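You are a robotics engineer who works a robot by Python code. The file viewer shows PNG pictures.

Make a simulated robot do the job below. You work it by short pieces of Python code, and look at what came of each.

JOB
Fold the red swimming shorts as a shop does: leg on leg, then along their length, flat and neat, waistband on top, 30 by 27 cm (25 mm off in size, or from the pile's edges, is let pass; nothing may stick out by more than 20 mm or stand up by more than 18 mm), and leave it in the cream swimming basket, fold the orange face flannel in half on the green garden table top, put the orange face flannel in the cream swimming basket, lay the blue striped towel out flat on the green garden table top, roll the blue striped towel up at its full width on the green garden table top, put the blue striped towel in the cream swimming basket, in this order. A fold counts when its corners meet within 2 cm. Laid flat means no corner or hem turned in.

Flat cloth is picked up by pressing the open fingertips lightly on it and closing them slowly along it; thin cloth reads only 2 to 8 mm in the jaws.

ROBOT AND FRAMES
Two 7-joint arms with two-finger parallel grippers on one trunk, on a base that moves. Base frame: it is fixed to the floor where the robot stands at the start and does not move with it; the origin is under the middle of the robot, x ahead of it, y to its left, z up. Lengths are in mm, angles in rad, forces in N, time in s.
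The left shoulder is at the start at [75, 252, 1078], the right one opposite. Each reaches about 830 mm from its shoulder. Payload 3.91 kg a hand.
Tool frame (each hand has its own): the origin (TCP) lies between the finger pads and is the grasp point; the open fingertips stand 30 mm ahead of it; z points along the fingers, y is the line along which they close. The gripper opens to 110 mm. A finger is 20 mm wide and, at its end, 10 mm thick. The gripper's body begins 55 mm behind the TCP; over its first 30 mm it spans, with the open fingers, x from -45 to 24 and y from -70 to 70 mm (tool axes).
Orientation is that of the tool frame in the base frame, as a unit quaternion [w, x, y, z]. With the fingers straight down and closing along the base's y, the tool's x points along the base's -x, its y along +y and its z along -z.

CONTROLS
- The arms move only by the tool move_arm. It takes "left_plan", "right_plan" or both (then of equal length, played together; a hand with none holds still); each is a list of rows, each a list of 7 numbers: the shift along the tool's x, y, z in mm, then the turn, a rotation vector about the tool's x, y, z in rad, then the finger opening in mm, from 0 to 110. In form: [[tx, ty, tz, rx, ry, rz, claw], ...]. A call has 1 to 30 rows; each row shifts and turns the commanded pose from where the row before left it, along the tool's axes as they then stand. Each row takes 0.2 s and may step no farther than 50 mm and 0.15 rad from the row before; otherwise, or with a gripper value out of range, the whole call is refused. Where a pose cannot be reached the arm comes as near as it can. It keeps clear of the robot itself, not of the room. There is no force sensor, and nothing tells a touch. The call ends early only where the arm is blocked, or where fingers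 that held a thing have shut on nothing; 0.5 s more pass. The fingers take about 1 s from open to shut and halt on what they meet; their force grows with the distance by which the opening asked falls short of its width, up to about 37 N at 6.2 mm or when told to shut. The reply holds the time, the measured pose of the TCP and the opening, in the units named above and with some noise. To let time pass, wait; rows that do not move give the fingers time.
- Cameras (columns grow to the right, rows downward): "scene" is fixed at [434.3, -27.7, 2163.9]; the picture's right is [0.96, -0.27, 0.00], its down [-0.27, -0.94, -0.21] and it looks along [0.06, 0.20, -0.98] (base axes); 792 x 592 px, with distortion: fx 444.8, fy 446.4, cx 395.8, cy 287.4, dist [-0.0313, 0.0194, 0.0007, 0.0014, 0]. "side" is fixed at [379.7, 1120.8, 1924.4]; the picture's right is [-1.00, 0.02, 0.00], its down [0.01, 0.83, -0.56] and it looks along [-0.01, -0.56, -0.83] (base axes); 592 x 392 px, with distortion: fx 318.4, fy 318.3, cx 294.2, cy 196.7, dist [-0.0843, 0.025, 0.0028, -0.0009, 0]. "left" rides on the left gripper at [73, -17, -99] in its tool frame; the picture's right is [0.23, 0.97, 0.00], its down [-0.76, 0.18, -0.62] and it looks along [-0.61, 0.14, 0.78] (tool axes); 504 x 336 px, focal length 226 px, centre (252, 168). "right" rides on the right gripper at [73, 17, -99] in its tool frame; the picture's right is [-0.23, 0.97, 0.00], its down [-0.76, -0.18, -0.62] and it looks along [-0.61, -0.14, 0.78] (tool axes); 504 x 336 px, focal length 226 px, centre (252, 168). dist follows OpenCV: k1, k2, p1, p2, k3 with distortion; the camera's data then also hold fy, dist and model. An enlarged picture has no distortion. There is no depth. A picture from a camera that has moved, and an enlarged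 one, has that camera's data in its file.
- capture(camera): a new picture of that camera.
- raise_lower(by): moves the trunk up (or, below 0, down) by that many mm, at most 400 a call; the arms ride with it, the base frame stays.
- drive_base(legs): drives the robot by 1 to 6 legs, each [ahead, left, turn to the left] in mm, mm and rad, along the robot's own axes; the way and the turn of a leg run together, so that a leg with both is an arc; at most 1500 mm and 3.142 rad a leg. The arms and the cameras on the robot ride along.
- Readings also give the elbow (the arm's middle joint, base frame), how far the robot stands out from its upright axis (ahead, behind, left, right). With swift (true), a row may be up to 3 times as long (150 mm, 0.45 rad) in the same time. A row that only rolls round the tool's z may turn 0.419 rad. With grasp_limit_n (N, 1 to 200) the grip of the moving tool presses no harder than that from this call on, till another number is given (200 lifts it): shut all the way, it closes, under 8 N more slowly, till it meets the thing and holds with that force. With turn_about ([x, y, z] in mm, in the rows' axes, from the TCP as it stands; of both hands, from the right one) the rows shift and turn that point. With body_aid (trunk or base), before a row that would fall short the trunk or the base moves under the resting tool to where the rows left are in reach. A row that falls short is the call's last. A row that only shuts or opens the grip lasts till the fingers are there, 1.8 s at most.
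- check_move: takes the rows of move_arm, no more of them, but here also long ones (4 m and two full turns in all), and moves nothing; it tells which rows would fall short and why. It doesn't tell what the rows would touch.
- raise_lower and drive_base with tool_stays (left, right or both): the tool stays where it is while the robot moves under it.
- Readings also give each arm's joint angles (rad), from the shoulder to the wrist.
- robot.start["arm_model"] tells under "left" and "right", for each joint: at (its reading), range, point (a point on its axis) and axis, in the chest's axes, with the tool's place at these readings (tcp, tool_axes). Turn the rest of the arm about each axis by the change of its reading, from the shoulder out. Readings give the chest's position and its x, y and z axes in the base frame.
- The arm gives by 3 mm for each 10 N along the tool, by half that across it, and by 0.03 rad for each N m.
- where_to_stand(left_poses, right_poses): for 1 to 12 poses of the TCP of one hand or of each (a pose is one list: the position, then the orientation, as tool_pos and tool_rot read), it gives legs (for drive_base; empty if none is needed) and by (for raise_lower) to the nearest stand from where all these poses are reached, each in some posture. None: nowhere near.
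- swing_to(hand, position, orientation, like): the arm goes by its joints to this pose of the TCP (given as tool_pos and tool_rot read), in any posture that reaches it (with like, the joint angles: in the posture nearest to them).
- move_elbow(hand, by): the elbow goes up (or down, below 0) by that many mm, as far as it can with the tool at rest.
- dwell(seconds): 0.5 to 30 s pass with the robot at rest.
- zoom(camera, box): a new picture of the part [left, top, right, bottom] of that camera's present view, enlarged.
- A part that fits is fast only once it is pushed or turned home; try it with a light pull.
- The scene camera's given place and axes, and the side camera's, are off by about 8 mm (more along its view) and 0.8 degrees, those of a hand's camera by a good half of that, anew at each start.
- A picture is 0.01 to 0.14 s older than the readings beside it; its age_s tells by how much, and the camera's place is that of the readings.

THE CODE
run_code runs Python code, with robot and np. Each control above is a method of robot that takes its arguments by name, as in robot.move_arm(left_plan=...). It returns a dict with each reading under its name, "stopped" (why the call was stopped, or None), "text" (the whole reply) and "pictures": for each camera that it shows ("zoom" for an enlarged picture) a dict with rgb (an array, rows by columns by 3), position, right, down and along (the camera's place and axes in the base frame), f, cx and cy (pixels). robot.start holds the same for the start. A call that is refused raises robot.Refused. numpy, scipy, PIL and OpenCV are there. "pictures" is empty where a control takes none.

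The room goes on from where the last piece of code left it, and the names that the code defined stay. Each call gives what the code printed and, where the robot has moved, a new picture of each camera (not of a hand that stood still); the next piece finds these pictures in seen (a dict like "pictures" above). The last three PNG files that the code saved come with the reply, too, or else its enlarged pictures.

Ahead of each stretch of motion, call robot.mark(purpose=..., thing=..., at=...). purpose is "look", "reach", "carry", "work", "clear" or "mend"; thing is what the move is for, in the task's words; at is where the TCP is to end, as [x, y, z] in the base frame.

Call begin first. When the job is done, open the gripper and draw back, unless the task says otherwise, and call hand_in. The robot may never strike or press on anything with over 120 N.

Request:
begin()

```text
The code runs in /workdir/runs/start0.
t: 0.0
left_tool_pos: [277.6, 393.7, 1142.6]
left_tool_rot: [0.005, -0.003, 1.0, -0.001]
left_gripper_width: 109.9
left_joint angles: [1.068, 2.243, 0.019, 2.162, 2.4, -1.684, 0.473]
left_elbow: [-2.9, 512.1, 1273.0]
right_tool_pos: [294.2, 12.3, 1123.3]
right_tool_rot: [-0.003, -0.003, 1.0, 0.002]
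right_gripper_width: 109.9
right_joint angles: [2.616, 0.176, -1.258, 1.92, -0.96, 1.733, -1.271]
right_elbow: [361.9, -282.1, 1245.0]
trunk travel left (down, up): [-342.0, 173.0]
robot x, y, heading: [1.7, 3.2, -0.001]
stands out: [440.0, 310.0, 590.0, 350.0]
chest position: [57.2, -0.1, 1088.3]
chest axes: [[0.8547, 0.0, -0.519], [0.0, 1.0, 0.0], [0.519, 0.0, 0.8547]]
at 0 s; pictures: scene, right, left, side
```

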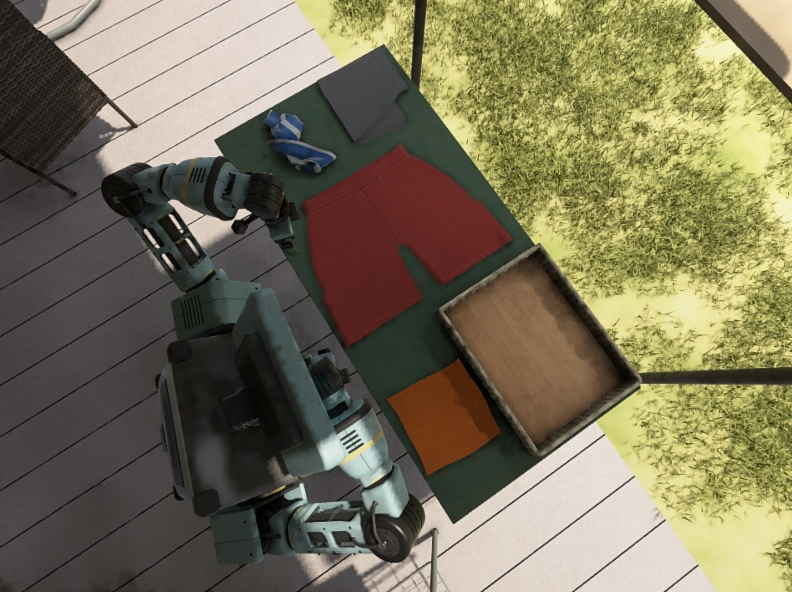

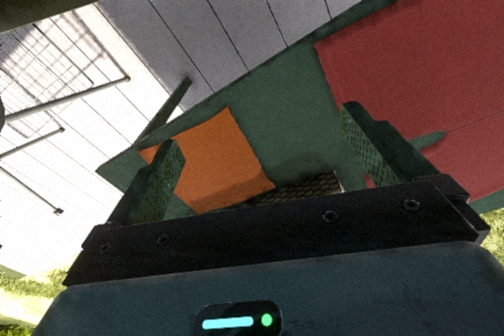

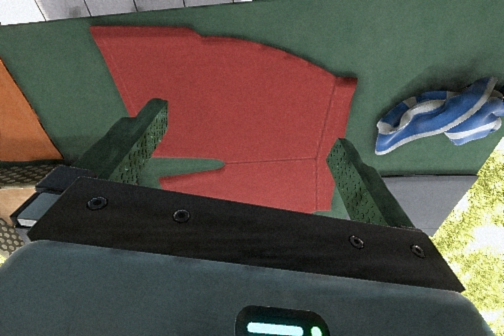

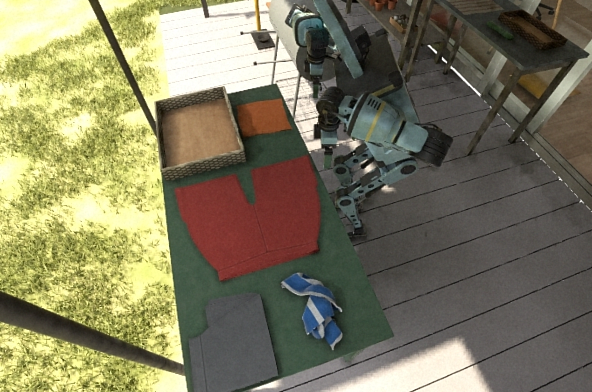

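```python
import os, json
print(robot.start.keys())
print({k:(v if k!='rgb' else v.shape) for k,v in robot.start['pictures']['scene'].items()})
print({k:(v if k!='rgb' else v.shape) for k,v in robot.start['pictures']['side'].items()})
print({k:(v if k!='rgb' else v.shape) for k,v in robot.start['pictures']['left'].items()})
print({k:(v if k!='rgb' else v.shape) for k,v in robot.start['pictures']['right'].items()})
print(robot.start['arm_model'])
print(robot.start['text'])
print([m for m in dir(robot) if not m.startswith('_')])
z1=robot.zoom(camera='scene',box=[270,120,540,360])
z2=robot.zoom(camera='side',box=[140,70,400,392])
print({k:(v if k!='rgb' else v.shape) for k,v in z1['pictures']['zoom'].items()})
print(os.listdir('.'))
```

```text
dict_keys(['stopped', 'text', 't', 'left_tool_pos', 'left_tool_rot', 'left_gripper_width', 'left_joint angles', 'left_elbow', 'right_tool_pos', 'right_tool_rot', 'right_gripper_width', 'right_joint angles', 'right_elbow', 'trunk travel left (down, up)', 'robot x, y, heading', 'stands out', 'chest position', 'chest axes', 'pictures', 'arm_model'])
{'position': array([ 434.3,  -27.7, 2163.9]), 'right': array([ 0.962 , -0.2731,  0.    ]), 'down': array([-0.2669, -0.9403, -0.2111]), 'along': array([ 0.0576,  0.203 , -0.9775]), 'f': 444.8, 'cx': 395.8, 'cy': 287.4, 'fy': 446.4, 'dist': array([-0.0313,  0.0194,  0.0007,  0.0014,  0.    ]), 'model': 'radial', 'age_s': 0.11, 'rgb': (592, 792, 3)}
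{'position': array([ 379.7, 1120.8, 1924.4]), 'right': array([-0.9998,  0.0178,  0.    ]), 'down': array([ 0.0147,  0.8293, -0.5586]), 'along': array([-0.0099, -0.5585, -0.8294]), 'f': 318.4, 'cx': 294.2, 'cy': 196.7, 'fy': 318.3, 'dist': array([-0.0843,  0.025 ,  0.0028, -0.0009,  0.    ]), 'model': 'radial', 'age_s': 0.109, 'rgb': (392, 592, 3)}
{'position': array([ 202.9,  377.4, 1242.5]), 'right': array([-0.2327,  0.9726, -0.0042]), 'down': array([0.7545, 0.1832, 0.6303]), 'along': array([ 0.6138,  0.1435, -0.7763]), 'f': 225.6, 'cx': 252.0, 'cy': 168.0, 'age_s': 0.09, 'rgb': (336, 504, 3)}
{'position': array([ 221.2,   29. , 1222.9]), 'right': array([0.2209, 0.9752, 0.0031]), 'down': array([ 0.7663, -0.1756,  0.618 ]), 'along': array([ 0.6033, -0.1342, -0.7862]), 'f': 225.6, 'cx': 252.0, 'cy': 168.0, 'age_s': 0.087, 'rgb': (336, 504, 3)}
{'left': {'at': [1.06832, 2.24257, 0.01885, 2.16334, 2.39983, -1.68424, 0.47281], 'range': [[-1.15192, 2.96706], [-0.40143, 2.56563], [-2.56563, 2.56563], [0.03491, 2.51327], [-2.86234, 2.86234], [-2.00713, 2.00713], [-3.00197, 3.00197]], 'point': [[20.0, 182.0, 0.0], [20.0, 252.0, 0.0], [-34.5, 330.1, 29.9], [-147.5, 512.1, 126.3], [-85.0, 487.5, 204.1], [59.8, 394.1, 322.2], [88.8, 394.0, 275.5]], 'axis': [[0.0, -1.0, 0.0], [0.4816, 0.0, 0.8764], [0.5455, -0.7827, -0.2998], [0.6949, 0.6223, -0.3604], [-0.6933, 0.4468, -0.5654], [-0.3834, -0.893, -0.2356], [-0.5278, 0.0025, 0.8493]], 'slides': [False, False, False, False, False, False, False], 'tcp': [160.1, 393.7, 160.8], 'tool_axes': [[-0.8493, -0.006, -0.5278], [-0.0038, 1.0, -0.0053], [0.5278, -0.0025, -0.8493]]}, 'right': {'at': [2.61607, 0.17593, -1.25891, 1.92056, -0.95941, 1.73224, -1.27095], 'range': [[-1.15192, 2.96706], [-0.40143, 2.56563], [-2.56563, 2.56563], [0.03491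, 2.51327], [-2.86234, 2.86234], [-2.00713, 2.00713], [-3.00197, 3.00197]], 'point': [[20.0, -182.0, 0.0], [20.0, -252.0, 0.0], [69.3, -269.5, 85.0], [178.9, -282.1, 292.4], [157.5, -185.0, 318.3], [86.5, 11.4, 315.8], [114.8, 11.7, 268.6]], 'axis': [[0.0, -1.0, 0.0], [0.865, 0.0, -0.5017], [0.4939, -0.175, 0.8517], [-0.8503, -0.3021, 0.431], [-0.3402, 0.9403, -0.0119], [-0.817, -0.3018, -0.4914], [0.5143, 0.0042, -0.8576]], 'slides': [False, False, False, False, False, False, False], 'tcp': [184.2, 12.2, 152.8], 'tool_axes': [[-0.8576, -0.0068, -0.5143], [-0.008, 1.0, 0.0001], [0.5143, 0.0042, -0.8576]]}}
t: 0.0
left_tool_pos: [277.6, 393.7, 1142.6]
left_tool_rot: [0.005, -0.003, 1.0, -0.001]
left_gripper_width: 109.9
left_joint angles: [1.068, 2.243, 0.019, 2.162, 2.4, -1.684, 0.473]
left_elbow: [-2.9, 512.1, 1273.0]
right_tool_pos: [294.2, 12.3, 1123.3]
right_tool_rot: [-0.003, -0.003, 1.0, 0.002]
right_gripper_width: 109.9
right_joint angles: [2.616, 0.176, -1.258, 1.92, -0.96, 1.733, -1.271]
right_elbow: [361.9, -282.1, 1245.0]
trunk travel left (down, up): [-342.0, 173.0]
robot x, y, heading: [1.7, 3.2, -0.001]
stands out: [440.0, 310.0, 590.0, 350.0]
chest position: [57.2, -0.1, 1088.3]
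chest axes: [[0.8547, 0.0, -0.519], [0.0, 1.0, 0.0], [0.519, 0.0, 0.8547]]
['Refused', 'start']
{'position': array([ 434.3,  -27.7, 2163.9]), 'right': array([ 0.962 , -0.2731,  0.    ]), 'down': array([-0.2669, -0.9403, -0.2111]), 'along': array([ 0.0576,  0.203 , -0.9775]), 'f': 1086.0, 'cx': 373.9, 'cy': 410.3, 'age_s': 0.11, 'rgb': (588, 792, 3)}
['now.json', '.link', '.new', '.mark', '.shown', 'printed.txt', 'pics']
at 0 s; pictures: 002_zoom.png, 003_zoom.png
```

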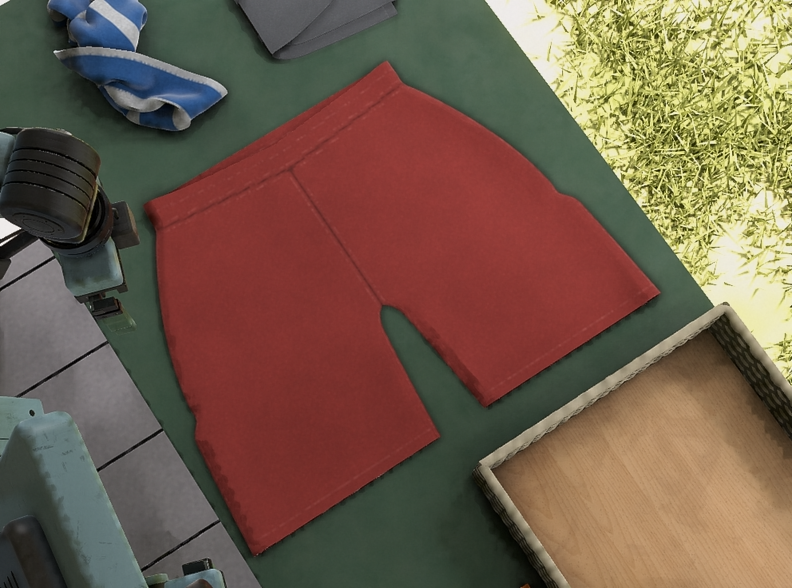

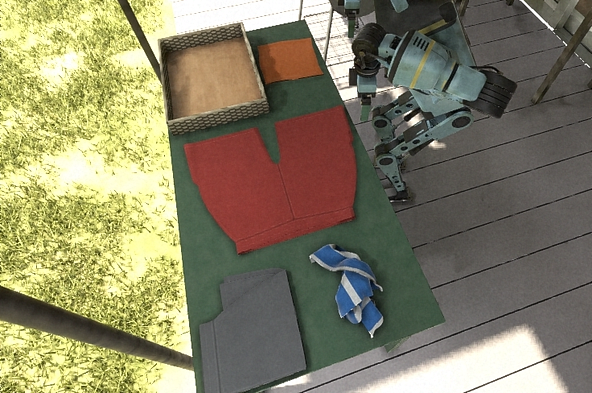

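```python
import cv2
from PIL import Image
from scipy.spatial.transform import Rotation as Rot
def K_of(p):
    return np.array([[p['f'],0,p['cx']],[0,p.get('fy',p['f']),p['cy']],[0,0,1.]])
def D_of(p):
    d=p.get('dist',None)
    return np.zeros(5) if d is None else np.array(d,float)
def Rm(p):
    return np.array([p['right'],p['down'],p['along']],float)
def ray(p,u,v):
    n=cv2.undistortPoints(np.array([[[u,v]]],float),K_of(p),D_of(p))[0,0]
    d=Rm(p).T@np.array([n[0],n[1],1.]); return np.array(p['position'],float),d/np.linalg.norm(d)
def onz(p,u,v,z):
    o,d=ray(p,u,v); return o+d*(z-o[2])/d[2]
def proj(p,P):
    P=np.atleast_2d(np.array(P,float))
    c=(P-np.array(p['position']))@Rm(p).T
    x=c[:,0]/c[:,2];y=c[:,1]/c[:,2]
    k1,k2,p1,p2,k3=D_of(p); r2=x*x+y*y; s=1+k1*r2+k2*r2*r2+k3*r2**3
    xd=x*s+2*p1*x*y+p2*(r2+2*x*x); yd=y*s+p1*(r2+2*y*y)+2*p2*x*y
    K=K_of(p); out=np.stack([K[0,0]*xd+K[0,2],K[1,1]*yd+K[1,2]],1)
    out[c[:,2]<=0]=-1e4
    return out
def tri(obs):
    A=np.zeros((3,3));b=np.zeros(3);rs=[]
    for p,u,v in obs:
        o,d=ray(p,u,v);M=np.eye(3)-np.outer(d,d);A+=M;b+=M@o;rs.append((o,M))
    X=np.linalg.solve(A,b)
    return X,[round(float(np.linalg.norm(M@(X-o))),1) for o,M in rs]
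def save(img,name):
    Image.fromarray(np.ascontiguousarray(img)).save(name)
def big(p,name,s=2,box=None):
    im=p['rgb']
    if box: im=im[box[1]:box[3],box[0]:box[2]]
    save(cv2.resize(im,None,fx=s,fy=s,interpolation=cv2.INTER_CUBIC),name)
S0=robot.start['pictures']
ZS=z1['pictures']['zoom']; ZD=z2['pictures']['zoom']
a=robot.zoom(camera='side',box=[160,140,340,290])['pictures']['zoom']
b=robot.zoom(camera='side',box=[145,75,305,185])['pictures']['zoom']
c=robot.zoom(camera='scene',box=[370,230,660,530])['pictures']['zoom']
d=robot.zoom(camera='scene',box=[205,35,425,200])['pictures']['zoom']
e=robot.zoom(camera='side',box=[250,255,380,365])['pictures']['zoom']
```

```text
at 0 s; pictures: 006_zoom.png, 007_zoom.png, 008_zoom.png
```

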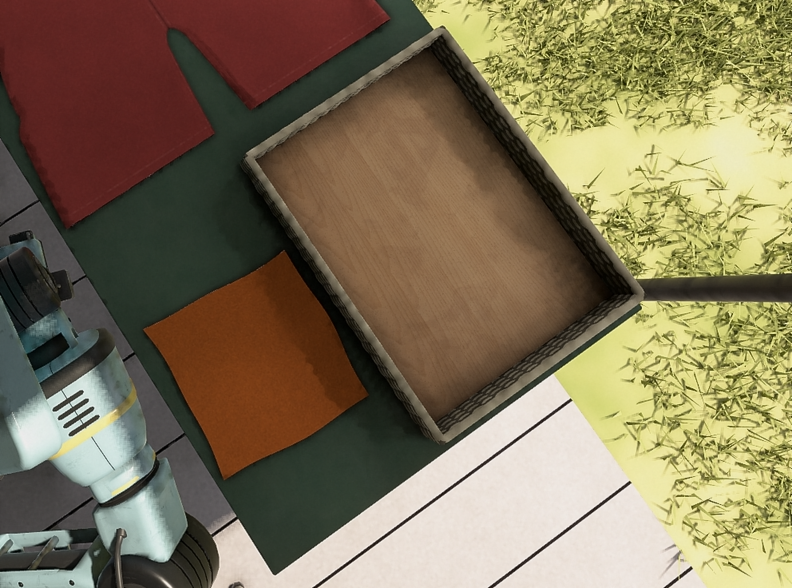

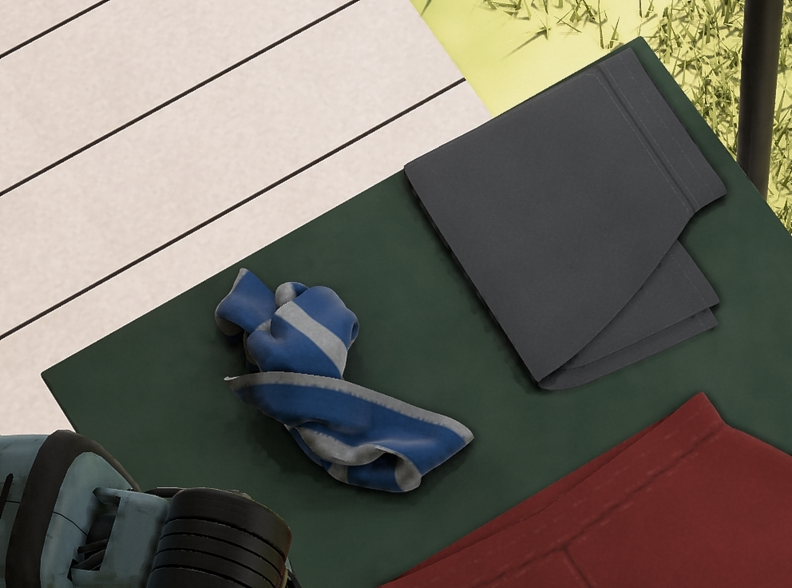

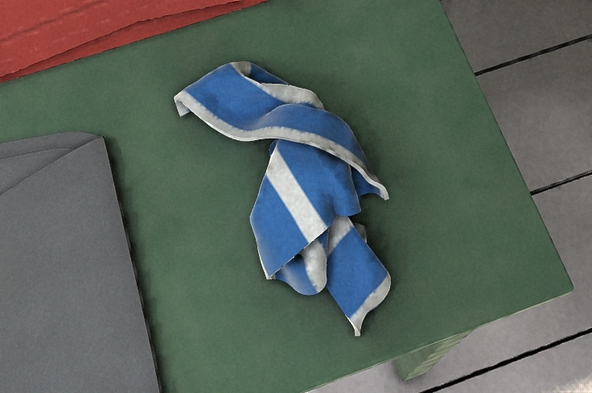

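```python
big(a,'a.png',2);big(b,'b.png',2);big(S0['left'],'l.png',2)
```

```text
at 0 s; pictures: a.png, b.png, l.png
```

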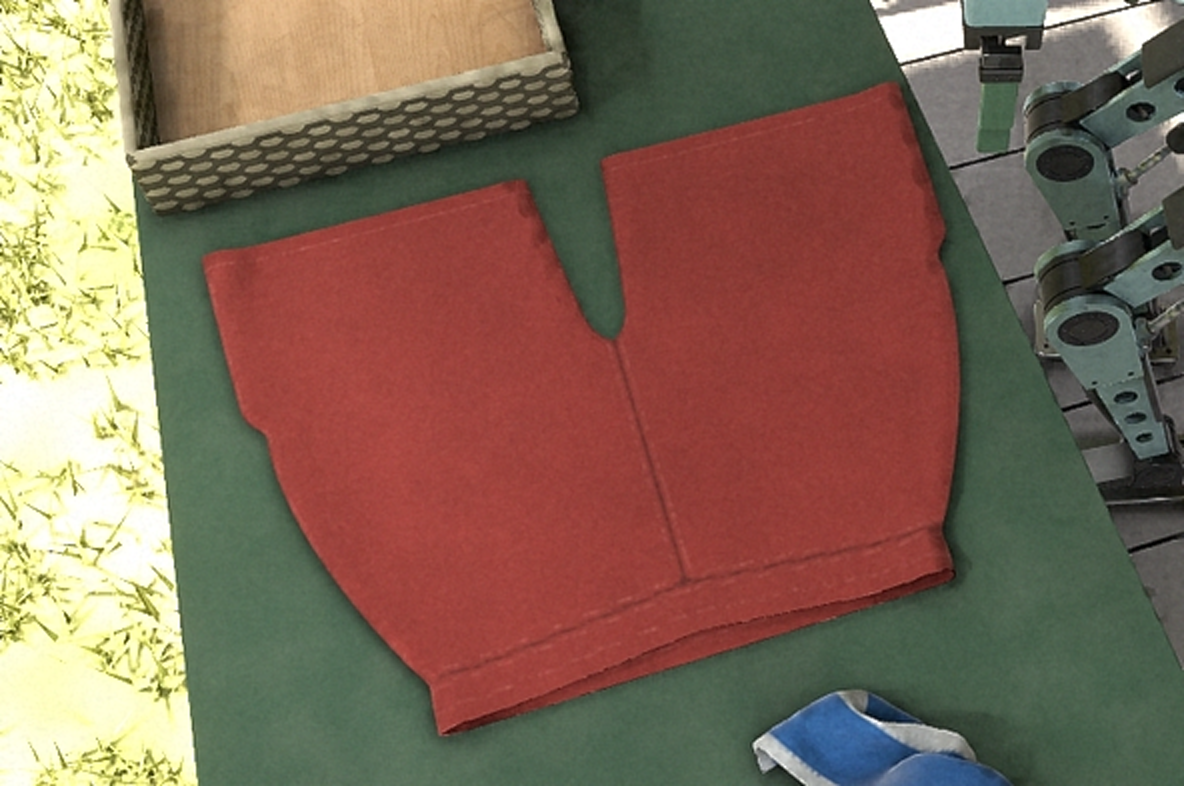

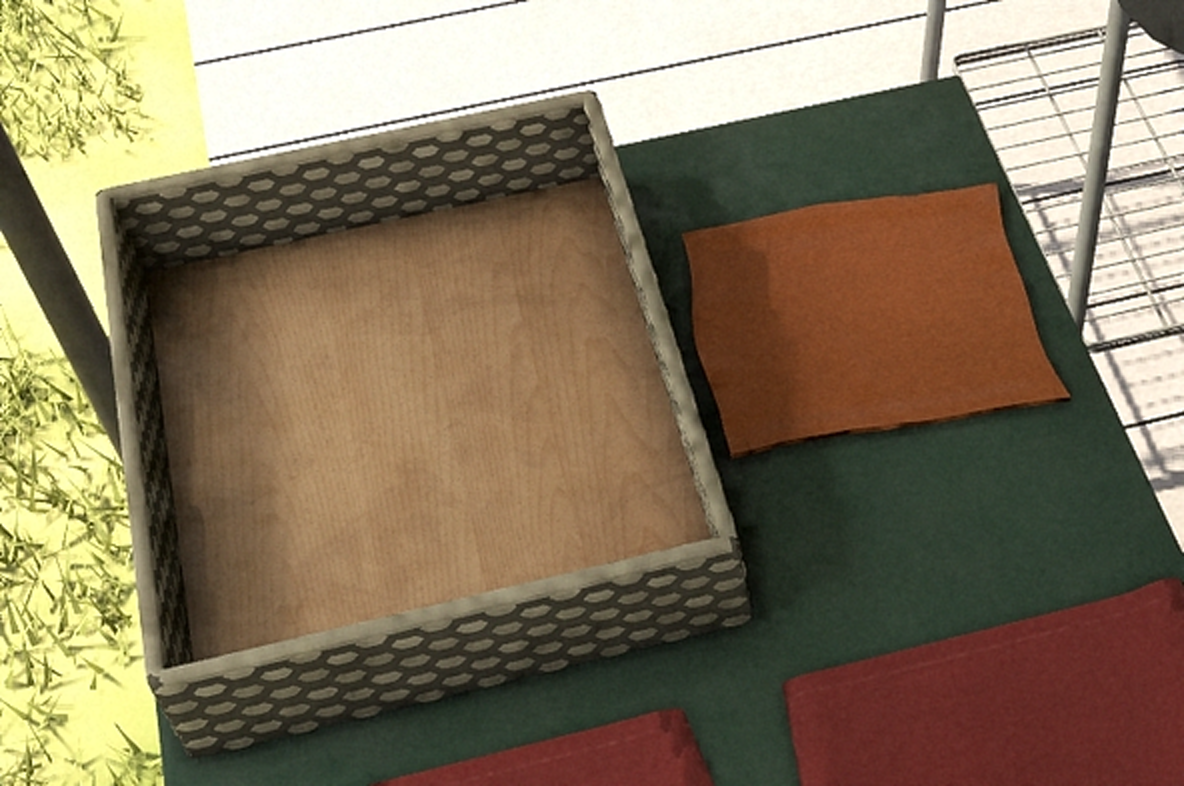

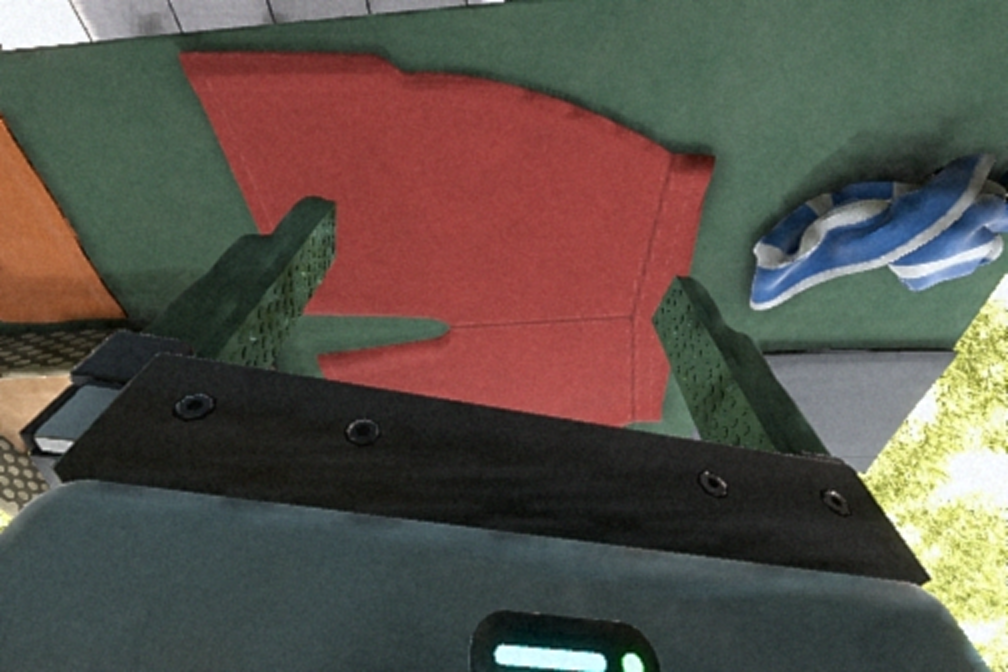

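```python
L0=S0['left'];R0=S0['right']
h=lambda u,v:((u+.5)/2-.5,(v+.5)/2-.5)
pts={
'hemNO':[(ZS,258,555),(a,*h(897,84)),(L0,*h(180,53)),(R0,314,44)],
'hemNI':[(ZS,440,437),(a,*h(602,158))],
'hemFI':[(ZS,487,406),(a,*h(526,180)),(L0,*h(318,354))],
'hemFO':[(ZS,661,293),(a,*h(204,256))],
'crotch':[(ZS,388,305),(a,*h(612,343)),(L0,*h(450,326)),(R0,445,134)],
'wseam':[(ZS,289,168),(a,*h(686,579)),(L0,*h(632,316))],
'wN':[(ZS,144,206),(a,*h(955,575)),(L0,*h(714,156))],
'wF':[(ZS,388,61),(a,*h(441,736))],
'tNR':[(c,275,575),(b,*h(957,76)),(R0,96,171)],
'tNL':[(d,41,373),(e,574,291)],
'fl1':[(c,144,329),(b,*h(1069,399)),(R0,229,107)],
'fl2':[(c,285,250),(b,*h(731,457)),(R0,276,187),(L0,*h(127,318))],
'fl3':[(c,367,396),(b,*h(683,235))],
'fl4':[(c,224,479),(b,*h(996,183)),(R0,138,151)],
'bkNL':[(c,244,157),(b,*h(738,541))],
'bkFL':[(c,443,27),(b,*h(150,684))],
'bkFR':[(c,645,294),(b,*h(98,192))],
'bkNR':[(c,442,444),(b,*h(595,92))],
'grey':[(d,539,383),(e,103,138)],
}
for k,o in pts.items():
    X,r=tri(o);print(k,X.round(),r, tri(o[:2])[0].round())
f1=robot.zoom(camera='side',box=[232,92,298,140])['pictures']['zoom']
f2=robot.zoom(camera='scene',box=[375,350,515,485])['pictures']['zoom']
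f3=robot.zoom(camera='right',box=[110,90,300,220])['pictures']['zoom']
```

```text
hemNO [314. 119. 791.] [10.3, 18.4, 7.5, 1.8] [310. 119. 785.]
hemNI [575. 200. 786.] [13.1, 13.1] [575. 200. 786.]
hemFI [643. 225. 791.] [14.1, 16.9, 3.8] [643. 223. 785.]
hemFO [909. 304. 792.] [14.7, 14.7] [909. 304. 792.]
crotch [559. 391. 785.] [13.5, 16.9, 4.2, 0.2] [558. 392. 779.]
wseam [487. 609. 793.] [9.9, 12.2, 4.1] [485. 611. 794.]
wN [286. 610. 793.] [8.1, 13.4, 6.9] [284. 612. 794.]
wF [657. 727. 792.] [12.5, 12.5] [657. 727. 792.]
tNR [ 476. -445.  778.] [12.3, 19.4, 13.2] [ 472. -455.  772.]
tNL [ 46. 931. 786.] [7.9, 7.9] [ 46. 931. 786.]
fl1 [385. -58. 789.] [11.4, 16.2, 6.5] [382. -63. 780.]
fl2 [628.  -1. 795.] [13.6, 17.3, 4.2, 8.3] [627.  -8. 783.]
fl3 [ 682. -252.  780.] [13.6, 13.6] [ 682. -252.  780.]
fl4 [ 441. -298.  788.] [12.4, 17.6, 9.3] [ 438. -306.  782.]
bkNL [600. 142. 857.] [12.4, 12.4] [600. 142. 857.]
bkFL [960. 253. 857.] [13.6, 13.6] [960. 253. 857.]
bkFR [1102. -215.  862.] [15.8, 15.8] [1102. -215.  862.]
bkNR [ 748. -331.  855.] [15.7, 15.7] [ 748. -331.  855.]
grey [507. 779. 796.] [11.2, 11.2] [507. 779. 796.]
at 0 s; pictures: 009_zoom.png, 010_zoom.png, 011_zoom.png
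```

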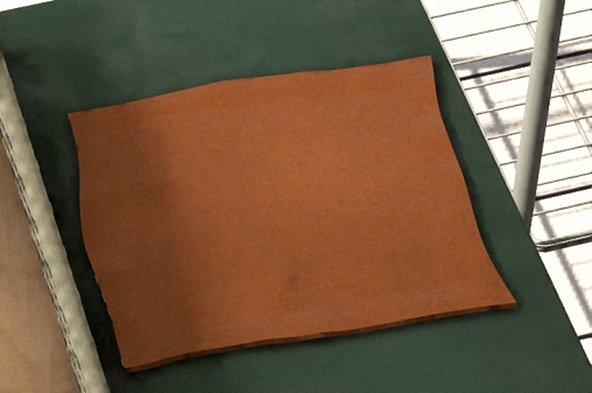

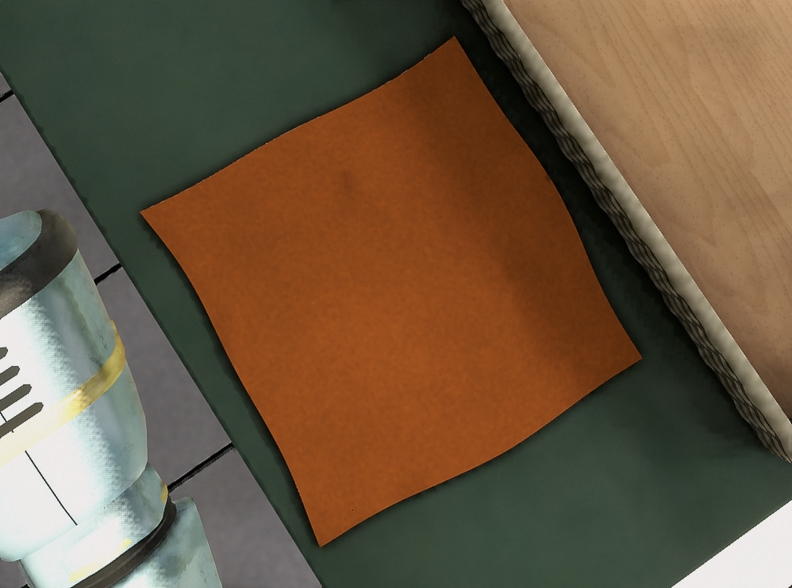

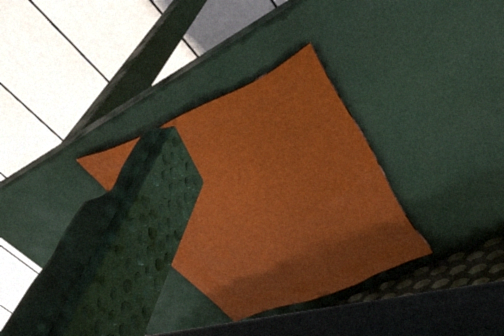

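```python
g1=robot.zoom(camera='side',box=[285,70,385,180])['pictures']['zoom']
g2=robot.zoom(camera='scene',box=[225,170,345,270])['pictures']['zoom']
g3=robot.zoom(camera='scene',box=[280,320,400,420])['pictures']['zoom']
def tool(r,hand):
    q=r[hand+'_tool_rot'];return np.array(r[hand+'_tool_pos'],float),Rot.from_quat([q[1],q[2],q[3],q[0]]).as_matrix()
def tips(r,hand):
    p,R=tool(r,hand);w=r[hand+'_gripper_width']/2
    return np.array([p+R@np.array([sx*10,sy*(w+t),30]) for sy in(-1,1) for sx in(-1,1) for t in (0,10)])
def draw(p,P,name,s=2):
    im=cv2.resize(p['rgb'],None,fx=s,fy=s,interpolation=cv2.INTER_CUBIC)
    for i,(u,v) in enumerate(proj(p,P)):
        if abs(u)<5000 and abs(v)<5000:
            cv2.circle(im,(int((u+.5)*s),int((v+.5)*s)),2,(255,0,255),-1)
    save(im,name)
T=np.vstack([tips(robot.start,'left'),tips(robot.start,'right')])
draw(g1,T,'g1.png');draw(g2,T,'g2.png',1);draw(L0,T,'g3.png')
```

```text
at 0 s; pictures: g1.png, g2.png, g3.png
```

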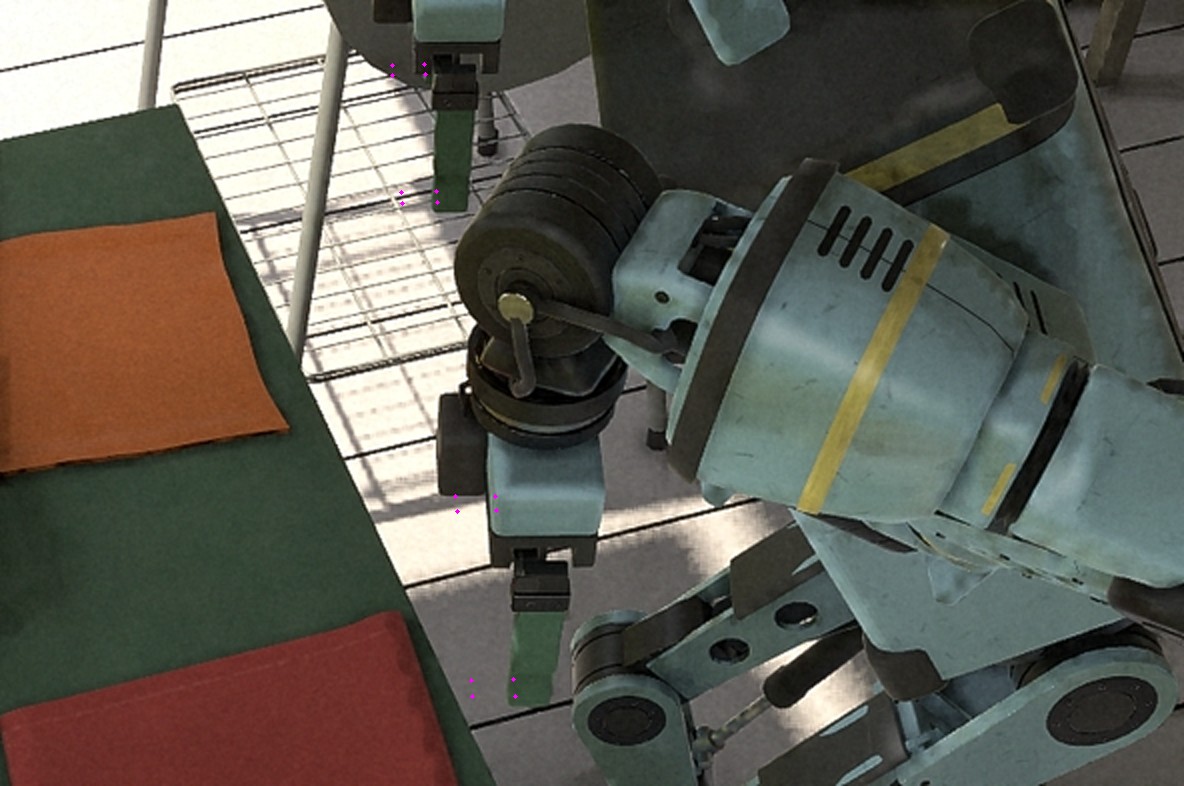

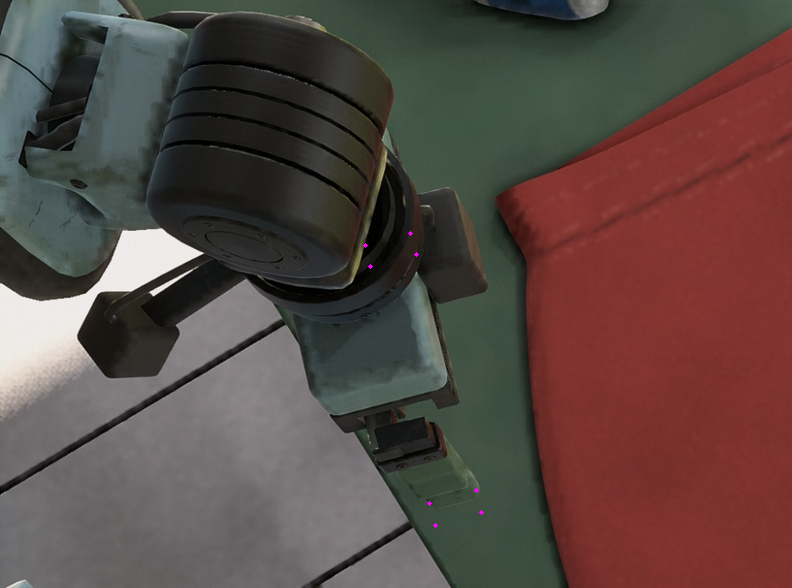

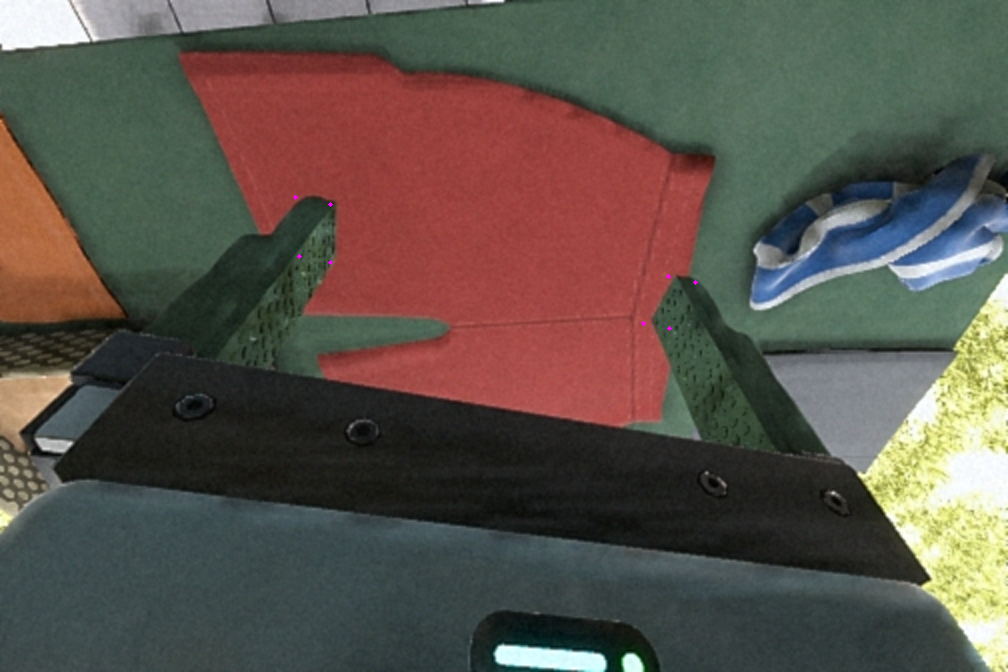

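```python
from scipy.optimize import least_squares
CAMS=['scene','side','left','right']
COR={k:np.zeros(6) for k in CAMS}
def tag(p,name): p['cam']=name; return p
for p in (ZS,c,d,f2,g2,g3,S0['scene']): tag(p,'scene')
for p in (ZD,a,b,e,f1,g1,S0['side']): tag(p,'side')
tag(L0,'left');tag(R0,'right');tag(f3,'right')
def cor(p,x=None):
    x=COR[p['cam']] if x is None else x
    R=Rm(p); u,s,vt=np.linalg.svd(R);R=u@vt
    q=dict(p); q['position']=np.array(p['position'])+R.T@x[:3]
    R2=Rot.from_rotvec(x[3:]).as_matrix()@R
    q['right'],q['down'],q['along']=R2
    return q
def tp(r,hand,v):
    p,R=tool(r,hand);return p+R@np.array(v,float)
st=robot.start
known=[(g1,*h(510,705),tp(st,'left',[-10,65,30]),3),(g1,*h(550,705),tp(st,'left',[10,65,30]),3),
(g1,*h(433,210),tp(st,'right',[-10,65,30]),3),(g1,*h(467,210),tp(st,'right',[10,65,30]),3),
(g2,432,508,tp(st,'left',[10,-65,30]),3),(g2,479,495,tp(st,'left',[-10,-65,30]),3),
(L0,*h(335,203),tp(st,'left',[10,-55,30]),1),(L0,*h(335,262),tp(st,'left',[-10,-55,30]),1),
(L0,*h(677,276),tp(st,'left',[10,55,30]),1),(L0,*h(652,322),tp(st,'left',[-10,55,30]),1),
(f3,175,127,tp(st,'right',[10,-55,30]),1),(f3,203,182,tp(st,'right',[-10,-55,30]),1),
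(R0,356,101,tp(st,'right',[10,55,30]),1.5)]
pts['fl1']=[(f2,140,213),(f1,515,304),(f3,310,43)]
pts['fl2']=[(f2,455,36),(f1,124,368),(f3,431,254),(L0,*h(127,318))]
pts['fl3']=[(f2,643,357),(f1,68,114)]
pts['fl4']=[(f2,320,547),(f1,431,55),(f3,77,159)]
plane={'tNR':(0,1),'tNL':(0,1),'fl1':(5,2),'fl2':(5,2),'fl3':(5,2),'fl4':(5,2),'hemNO':(6,3),'hemNI':(6,3),'hemFI':(6,3),'hemFO':(6,3),'crotch':(6,4)}
def BA(verbose=True):
    names=list(pts); X0=np.array([tri([(cor(p),u,v) for p,u,v in pts[k]])[0] for k in names])
    def res(x):
        C={k:x[6*i:6*i+6] for i,k in enumerate(CAMS)}; zt=x[24]; X=x[25:].reshape(-1,3); r=[]
        for k in CAMS:
            s=[5,5,9,.008,.008,.008] if k in('scene','side') else [3,3,4,.005,.005,.005]
            r+=list(C[k]/s)
        cache={}
        def cc(p):
            if id(p) not in cache: cache[id(p)]=cor(p,C[p['cam']])
            return cache[id(p)]
        for k,P in zip(names,X):
            for p,u,v in pts[k]:
                q=cc(p);dist=np.linalg.norm(P-q['position'])
                sg=np.hypot(0.7,1.5*p['f']/dist)
                r+=list((proj(q,P)[0]-[u,v])/sg)
            if k in plane: r.append((P[2]-zt-plane[k][0])/plane[k][1])
        for p,u,v,P,s in known:
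            q=cc(p);dist=np.linalg.norm(P-q['position'])
            r+=list((proj(q,P)[0]-[u,v])/np.hypot(.7,s*p['f']/dist))
        return np.array(r)
    x0=np.concatenate([np.concatenate([COR[k] for k in CAMS]),[780],X0.ravel()])
    s=least_squares(res,x0,loss='soft_l1',x_scale='jac')
    for i,k in enumerate(CAMS): COR[k]=s.x[6*i:6*i+6].copy()
    cov=np.linalg.inv(s.jac.T@s.jac)
    print('table z',s.x[24].round(1),'+-',np.sqrt(cov[24,24]).round(1),'cost',s.cost)
    for k in CAMS: print(k,COR[k][:3].round(1),np.degrees(COR[k][3:]).round(2))
    out=dict(zip(names,s.x[25:].reshape(-1,3)))
    if verbose:
        for k in names: print(k,out[k].round(),tri([(cor(p),u,v) for p,u,v in pts[k]])[1])
    return s.x[24],out
ZT,PT=BA()
```

```text
table z 775.7 +- 3.4 cost 23.432132158595014
scene [1.4 2.3 7.1] [0.21 0.11 0.19]
side [-3.1 -3.9 -0.7] [0.05 0.74 0.25]
left [-1.9  1.   1.3] [-0.46  0.15 -0.33]
right [-3.3  0.3  0.6] [ 0.2   0.68 -0.01]
hemNO [320. 112. 782.] [2.6, 1.2, 0.7, 2.2]
hemNI [585. 195. 782.] [0.2, 0.2]
hemFI [653. 219. 781.] [2.1, 1.9, 1.1]
hemFO [920. 301. 784.] [0.3, 0.3]
crotch [567. 386. 776.] [2.3, 2.6, 0.3, 0.4]
wseam [492. 605. 786.] [0.6, 0.8, 0.5]
wN [291. 604. 788.] [0.6, 0.7, 1.1]
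wF [664. 723. 784.] [0.5, 0.5]
tNR [ 486. -456.  775.] [1.5, 1.2, 2.3]
tNL [ 49. 923. 776.] [0.2, 0.2]
fl1 [393. -69. 780.] [0.8, 0.7, 0.3]
fl2 [639. -13. 783.] [0.9, 0.7, 1.5, 1.8]
fl3 [ 697. -254.  781.] [0.3, 0.3]
fl4 [ 451. -311.  781.] [0.4, 0.1, 0.5]
bkNL [611. 137. 855.] [0.7, 0.7]
bkFL [972. 251. 853.] [0.9, 0.9]
bkFR [1117. -216.  858.] [0.3, 0.3]
bkNR [ 761. -334.  853.] [0.5, 0.5]
grey [513. 774. 787.] [0.2, 0.2]
at 0 s; pictures: none, as the robot has not moved
```

```python
O=PT['tNR'][:2].copy(); ev=PT['tNL'][:2]-O; TL=np.linalg.norm(ev); ev/=TL; eu=np.array([ev[1],-ev[0]]); TH=np.arctan2(eu[1],eu[0])
print(O,eu,ev,TL,TH)
def W(u,v,z=0): return np.array([*(O+eu*u+ev*v),z])
def UV(P): P=np.array(P,float); return np.array([(P[:2]-O)@eu,(P[:2]-O)@ev,*P[2:3]])
def ortho(p,z,ur=(-50,750),vr=(-50,1500),s=1.0,grid=50,name=None,marks=()):
    # picture: up = +u (away from robot), left = +v
    q=cor(p)
    us=ur[1]-np.arange(int((ur[1]-ur[0])*s))/s; vs=vr[1]-np.arange(int((vr[1]-vr[0])*s))/s
    U,V=np.meshgrid(us,vs,indexing='ij')
    P=np.stack([O[0]+eu[0]*U+ev[0]*V,O[1]+eu[1]*U+ev[1]*V,np.full(U.shape,z)],-1).reshape(-1,3)
    m=proj(q,P).reshape(*U.shape,2).astype(np.float32)
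    im=cv2.remap(p['rgb'],m[...,0],m[...,1],cv2.INTER_CUBIC)
    if name:
        o=im.copy()
        g=np.clip((o/255.)**0.75*255,0,255).astype(np.uint8);o=g.copy()
        if grid:
            for u in range(int(np.ceil(ur[0]/grid))*grid,int(ur[1]),grid):
                y=int(round((ur[1]-u)*s));cv2.line(o,(0,y),(o.shape[1],y),(255,255,255),1)
            for v in range(int(np.ceil(vr[0]/grid))*grid,int(vr[1]),grid):
                x=int(round((vr[1]-v)*s));cv2.line(o,(x,0),(x,o.shape[0]),(255,255,255),1)
            o=cv2.addWeighted(o,.22,g,.78,0)
            for u in range(int(np.ceil(ur[0]/grid))*grid,int(ur[1]),grid):
                y=int(round((ur[1]-u)*s));cv2.putText(o,str(u),(2,y-2),0,.4,(0,255,255),1)
            for v in range(int(np.ceil(vr[0]/grid))*grid,int(vr[1]),grid):
                x=int(round((vr[1]-v)*s));cv2.putText(o,str(v),(x+2,12),0,.4,(0,255,255),1)
        for mk in marks:
            cv2.circle(o,(int(round((vr[1]-mk[1])*s)),int(round((ur[1]-mk[0])*s))),3,(255,255,0),-1)
        save(o,name)
    return im
def zoomat(cam,ur,vr,z=780,zt=None):
    base=S0[cam]
    P=[W(u,v,zz) for u in ur for v in vr for zz in (z,zt or z)]
    px=proj(cor(base),P); H,Wd=base['rgb'].shape[:2]
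    box=[int(max(0,px[:,0].min())),int(max(0,px[:,1].min())),int(min(Wd,px[:,0].max()+1)),int(min(H,px[:,1].max()+1))]
    return tag(robot.zoom(camera=cam,box=box)['pictures']['zoom'],cam)
for k in PT: print(k,UV(PT[k]).round())
print('robot',UV([0,0,0]))
full=zoomat('scene',(0,700),(0,1450))
ortho(full,781,name='o1.png');ortho(ZS,782,(-20,720),(450,1200),1.4,name='o2.png')
```

```text
[ 486.37906854 -455.62551182] [0.95318776 0.30237906] [-0.30237906  0.95318776] 1446.0024100042097 0.30718756430168265
hemNO [ 13. 591. 782.]
hemNI [291. 591. 782.]
hemFI [363. 592. 781.]
hemFO [642. 590. 784.]
crotch [331. 778. 776.]
wseam [ 327. 1009.  786.]
wN [ 134. 1070.  788.]
wF [ 526. 1070.  784.]
tNR [  0.   0. 775.]
tNL [   0. 1446.  776.]
fl1 [ 28. 397. 780.]
fl2 [279. 376. 783.]
fl3 [262. 129. 781.]
fl4 [ 10. 149. 781.]
bkNL [298. 527. 855.]
bkFL [676. 527. 853.]
bkFR [674.  37. 858.]
bkNR [299.  33. 853.]
grey [ 397. 1164.  787.]
robot [-325.83896252  581.36750497    0.        ]
at 0 s; pictures: o1.png, o2.png
```

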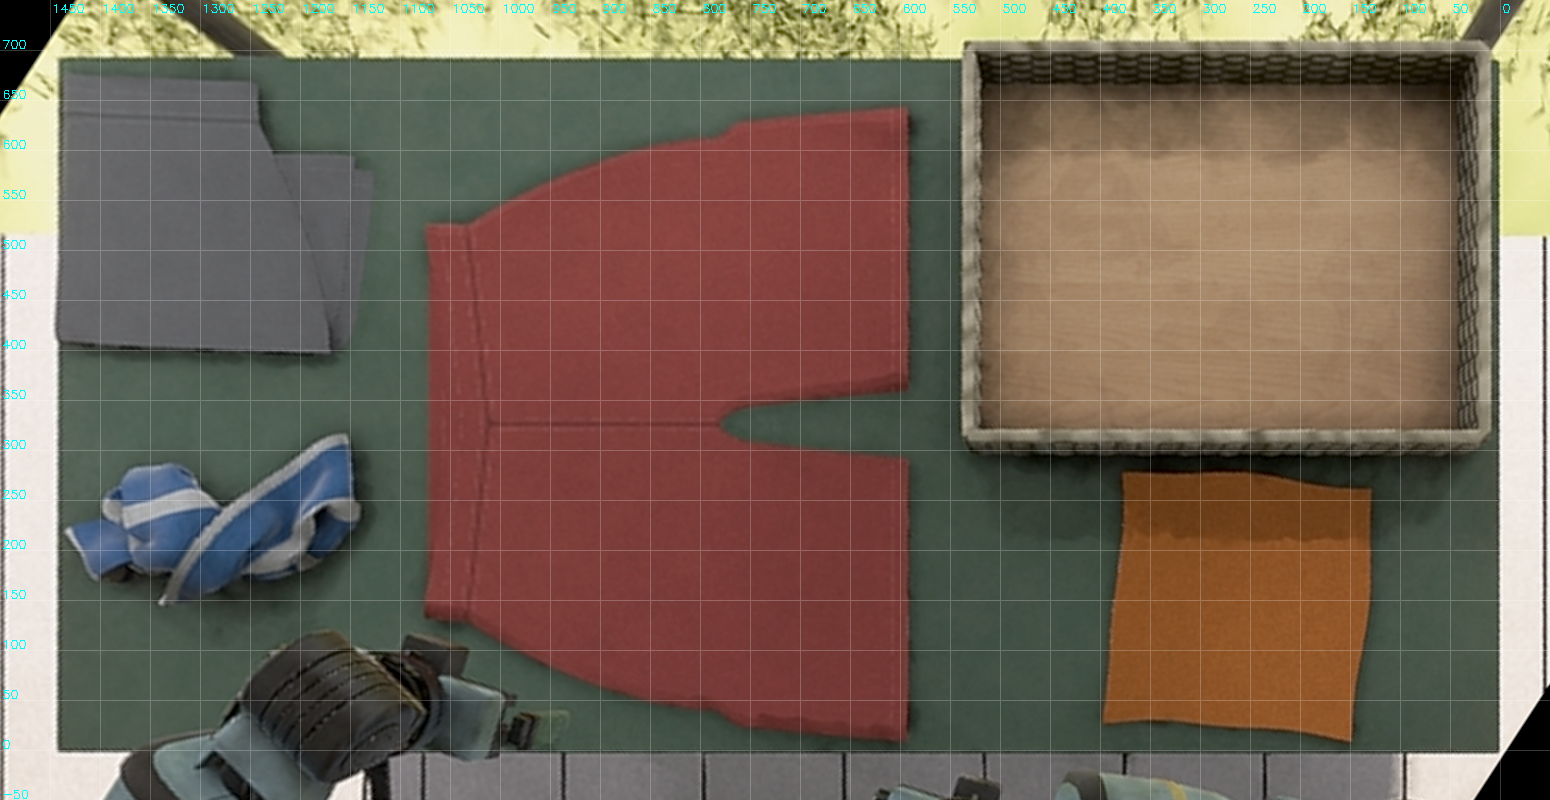

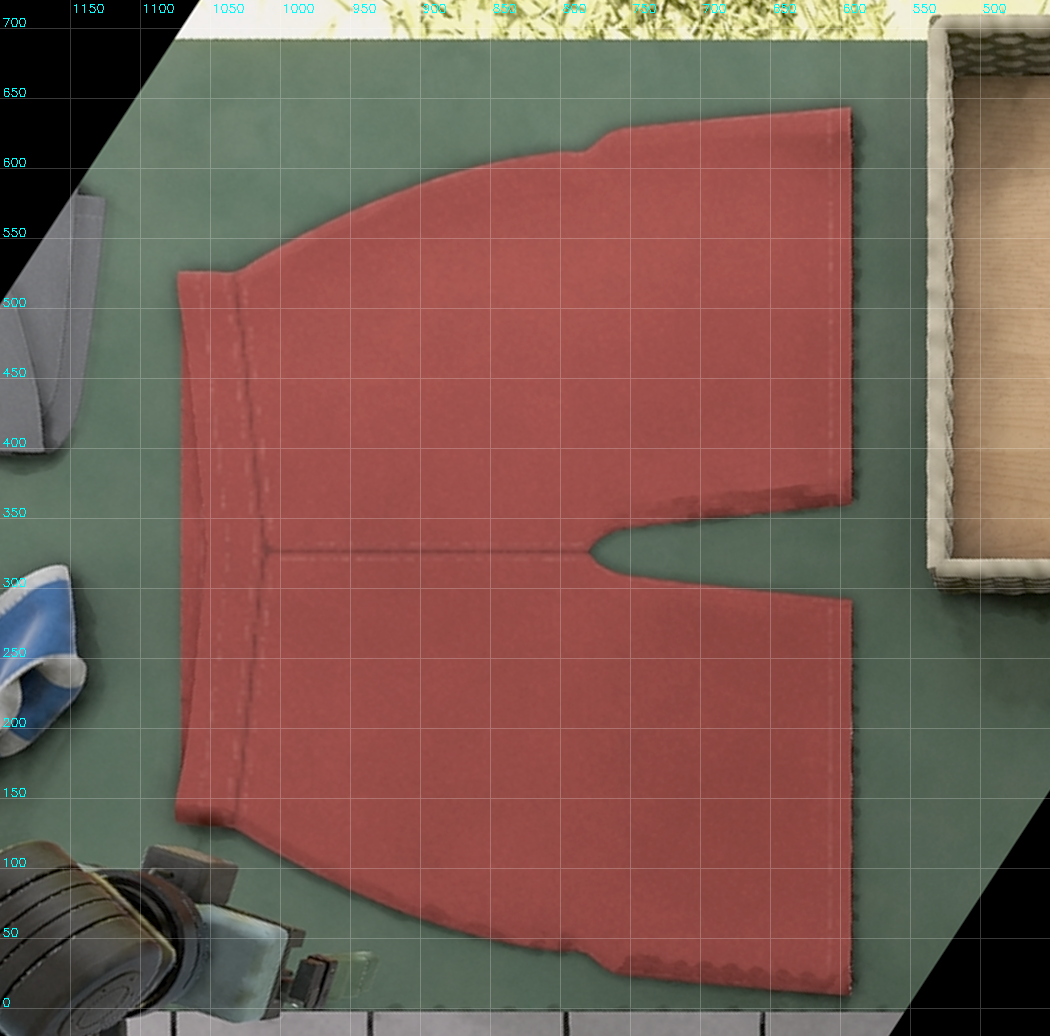

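```python
k1=tag(robot.zoom(camera='side',box=[290,110,450,260])['pictures']['zoom'],'side')
big(k1,'k1.png',2)
gs=zoomat('scene',(380,700),(1100,1460)); ortho(gs,788,(370,710),(1090,1470),2.2,name='o1.png')
def ori(yaw=0,pitch=0,roll=0):
    # table-frame: yaw about vertical (0: closing along v, camera on robot side); pitch>0: fingers point along heading(+u); roll>0: fingers point to the heading's left
    R0_=np.diag([-1.,1,-1])
    return (Rot.from_euler('z',TH+yaw)*Rot.from_euler('y',-pitch)*Rot.from_euler('x',roll)).as_matrix()@R0_
def quat(R):
    q=Rot.from_matrix(R).as_quat();return [float(q[3]),float(q[0]),float(q[1]),float(q[2])]
def pose(P,R): return [float(x) for x in P]+quat(R)
print(ori(0,.3)[:,2],ori(0,0,.3)[:,2])
for yaw in (0,np.pi/2):
    r=robot.where_to_stand(left_poses=[pose(W(515,1050,806),ori(-yaw)),pose(W(140,1050,815),ori(-yaw))],right_poses=[pose(W(630,610,806),ori(yaw)),pose(W(20,610,815),ori(yaw))])
    print(r['text'])
```

```text
[ 0.28168624  0.08935912 -0.95533649] [-0.08935912  0.28168624 -0.95533649]
legs: None
by: None
legs: None
by: None
at 0 s; pictures: scene, side, k1.png, o1.png
```

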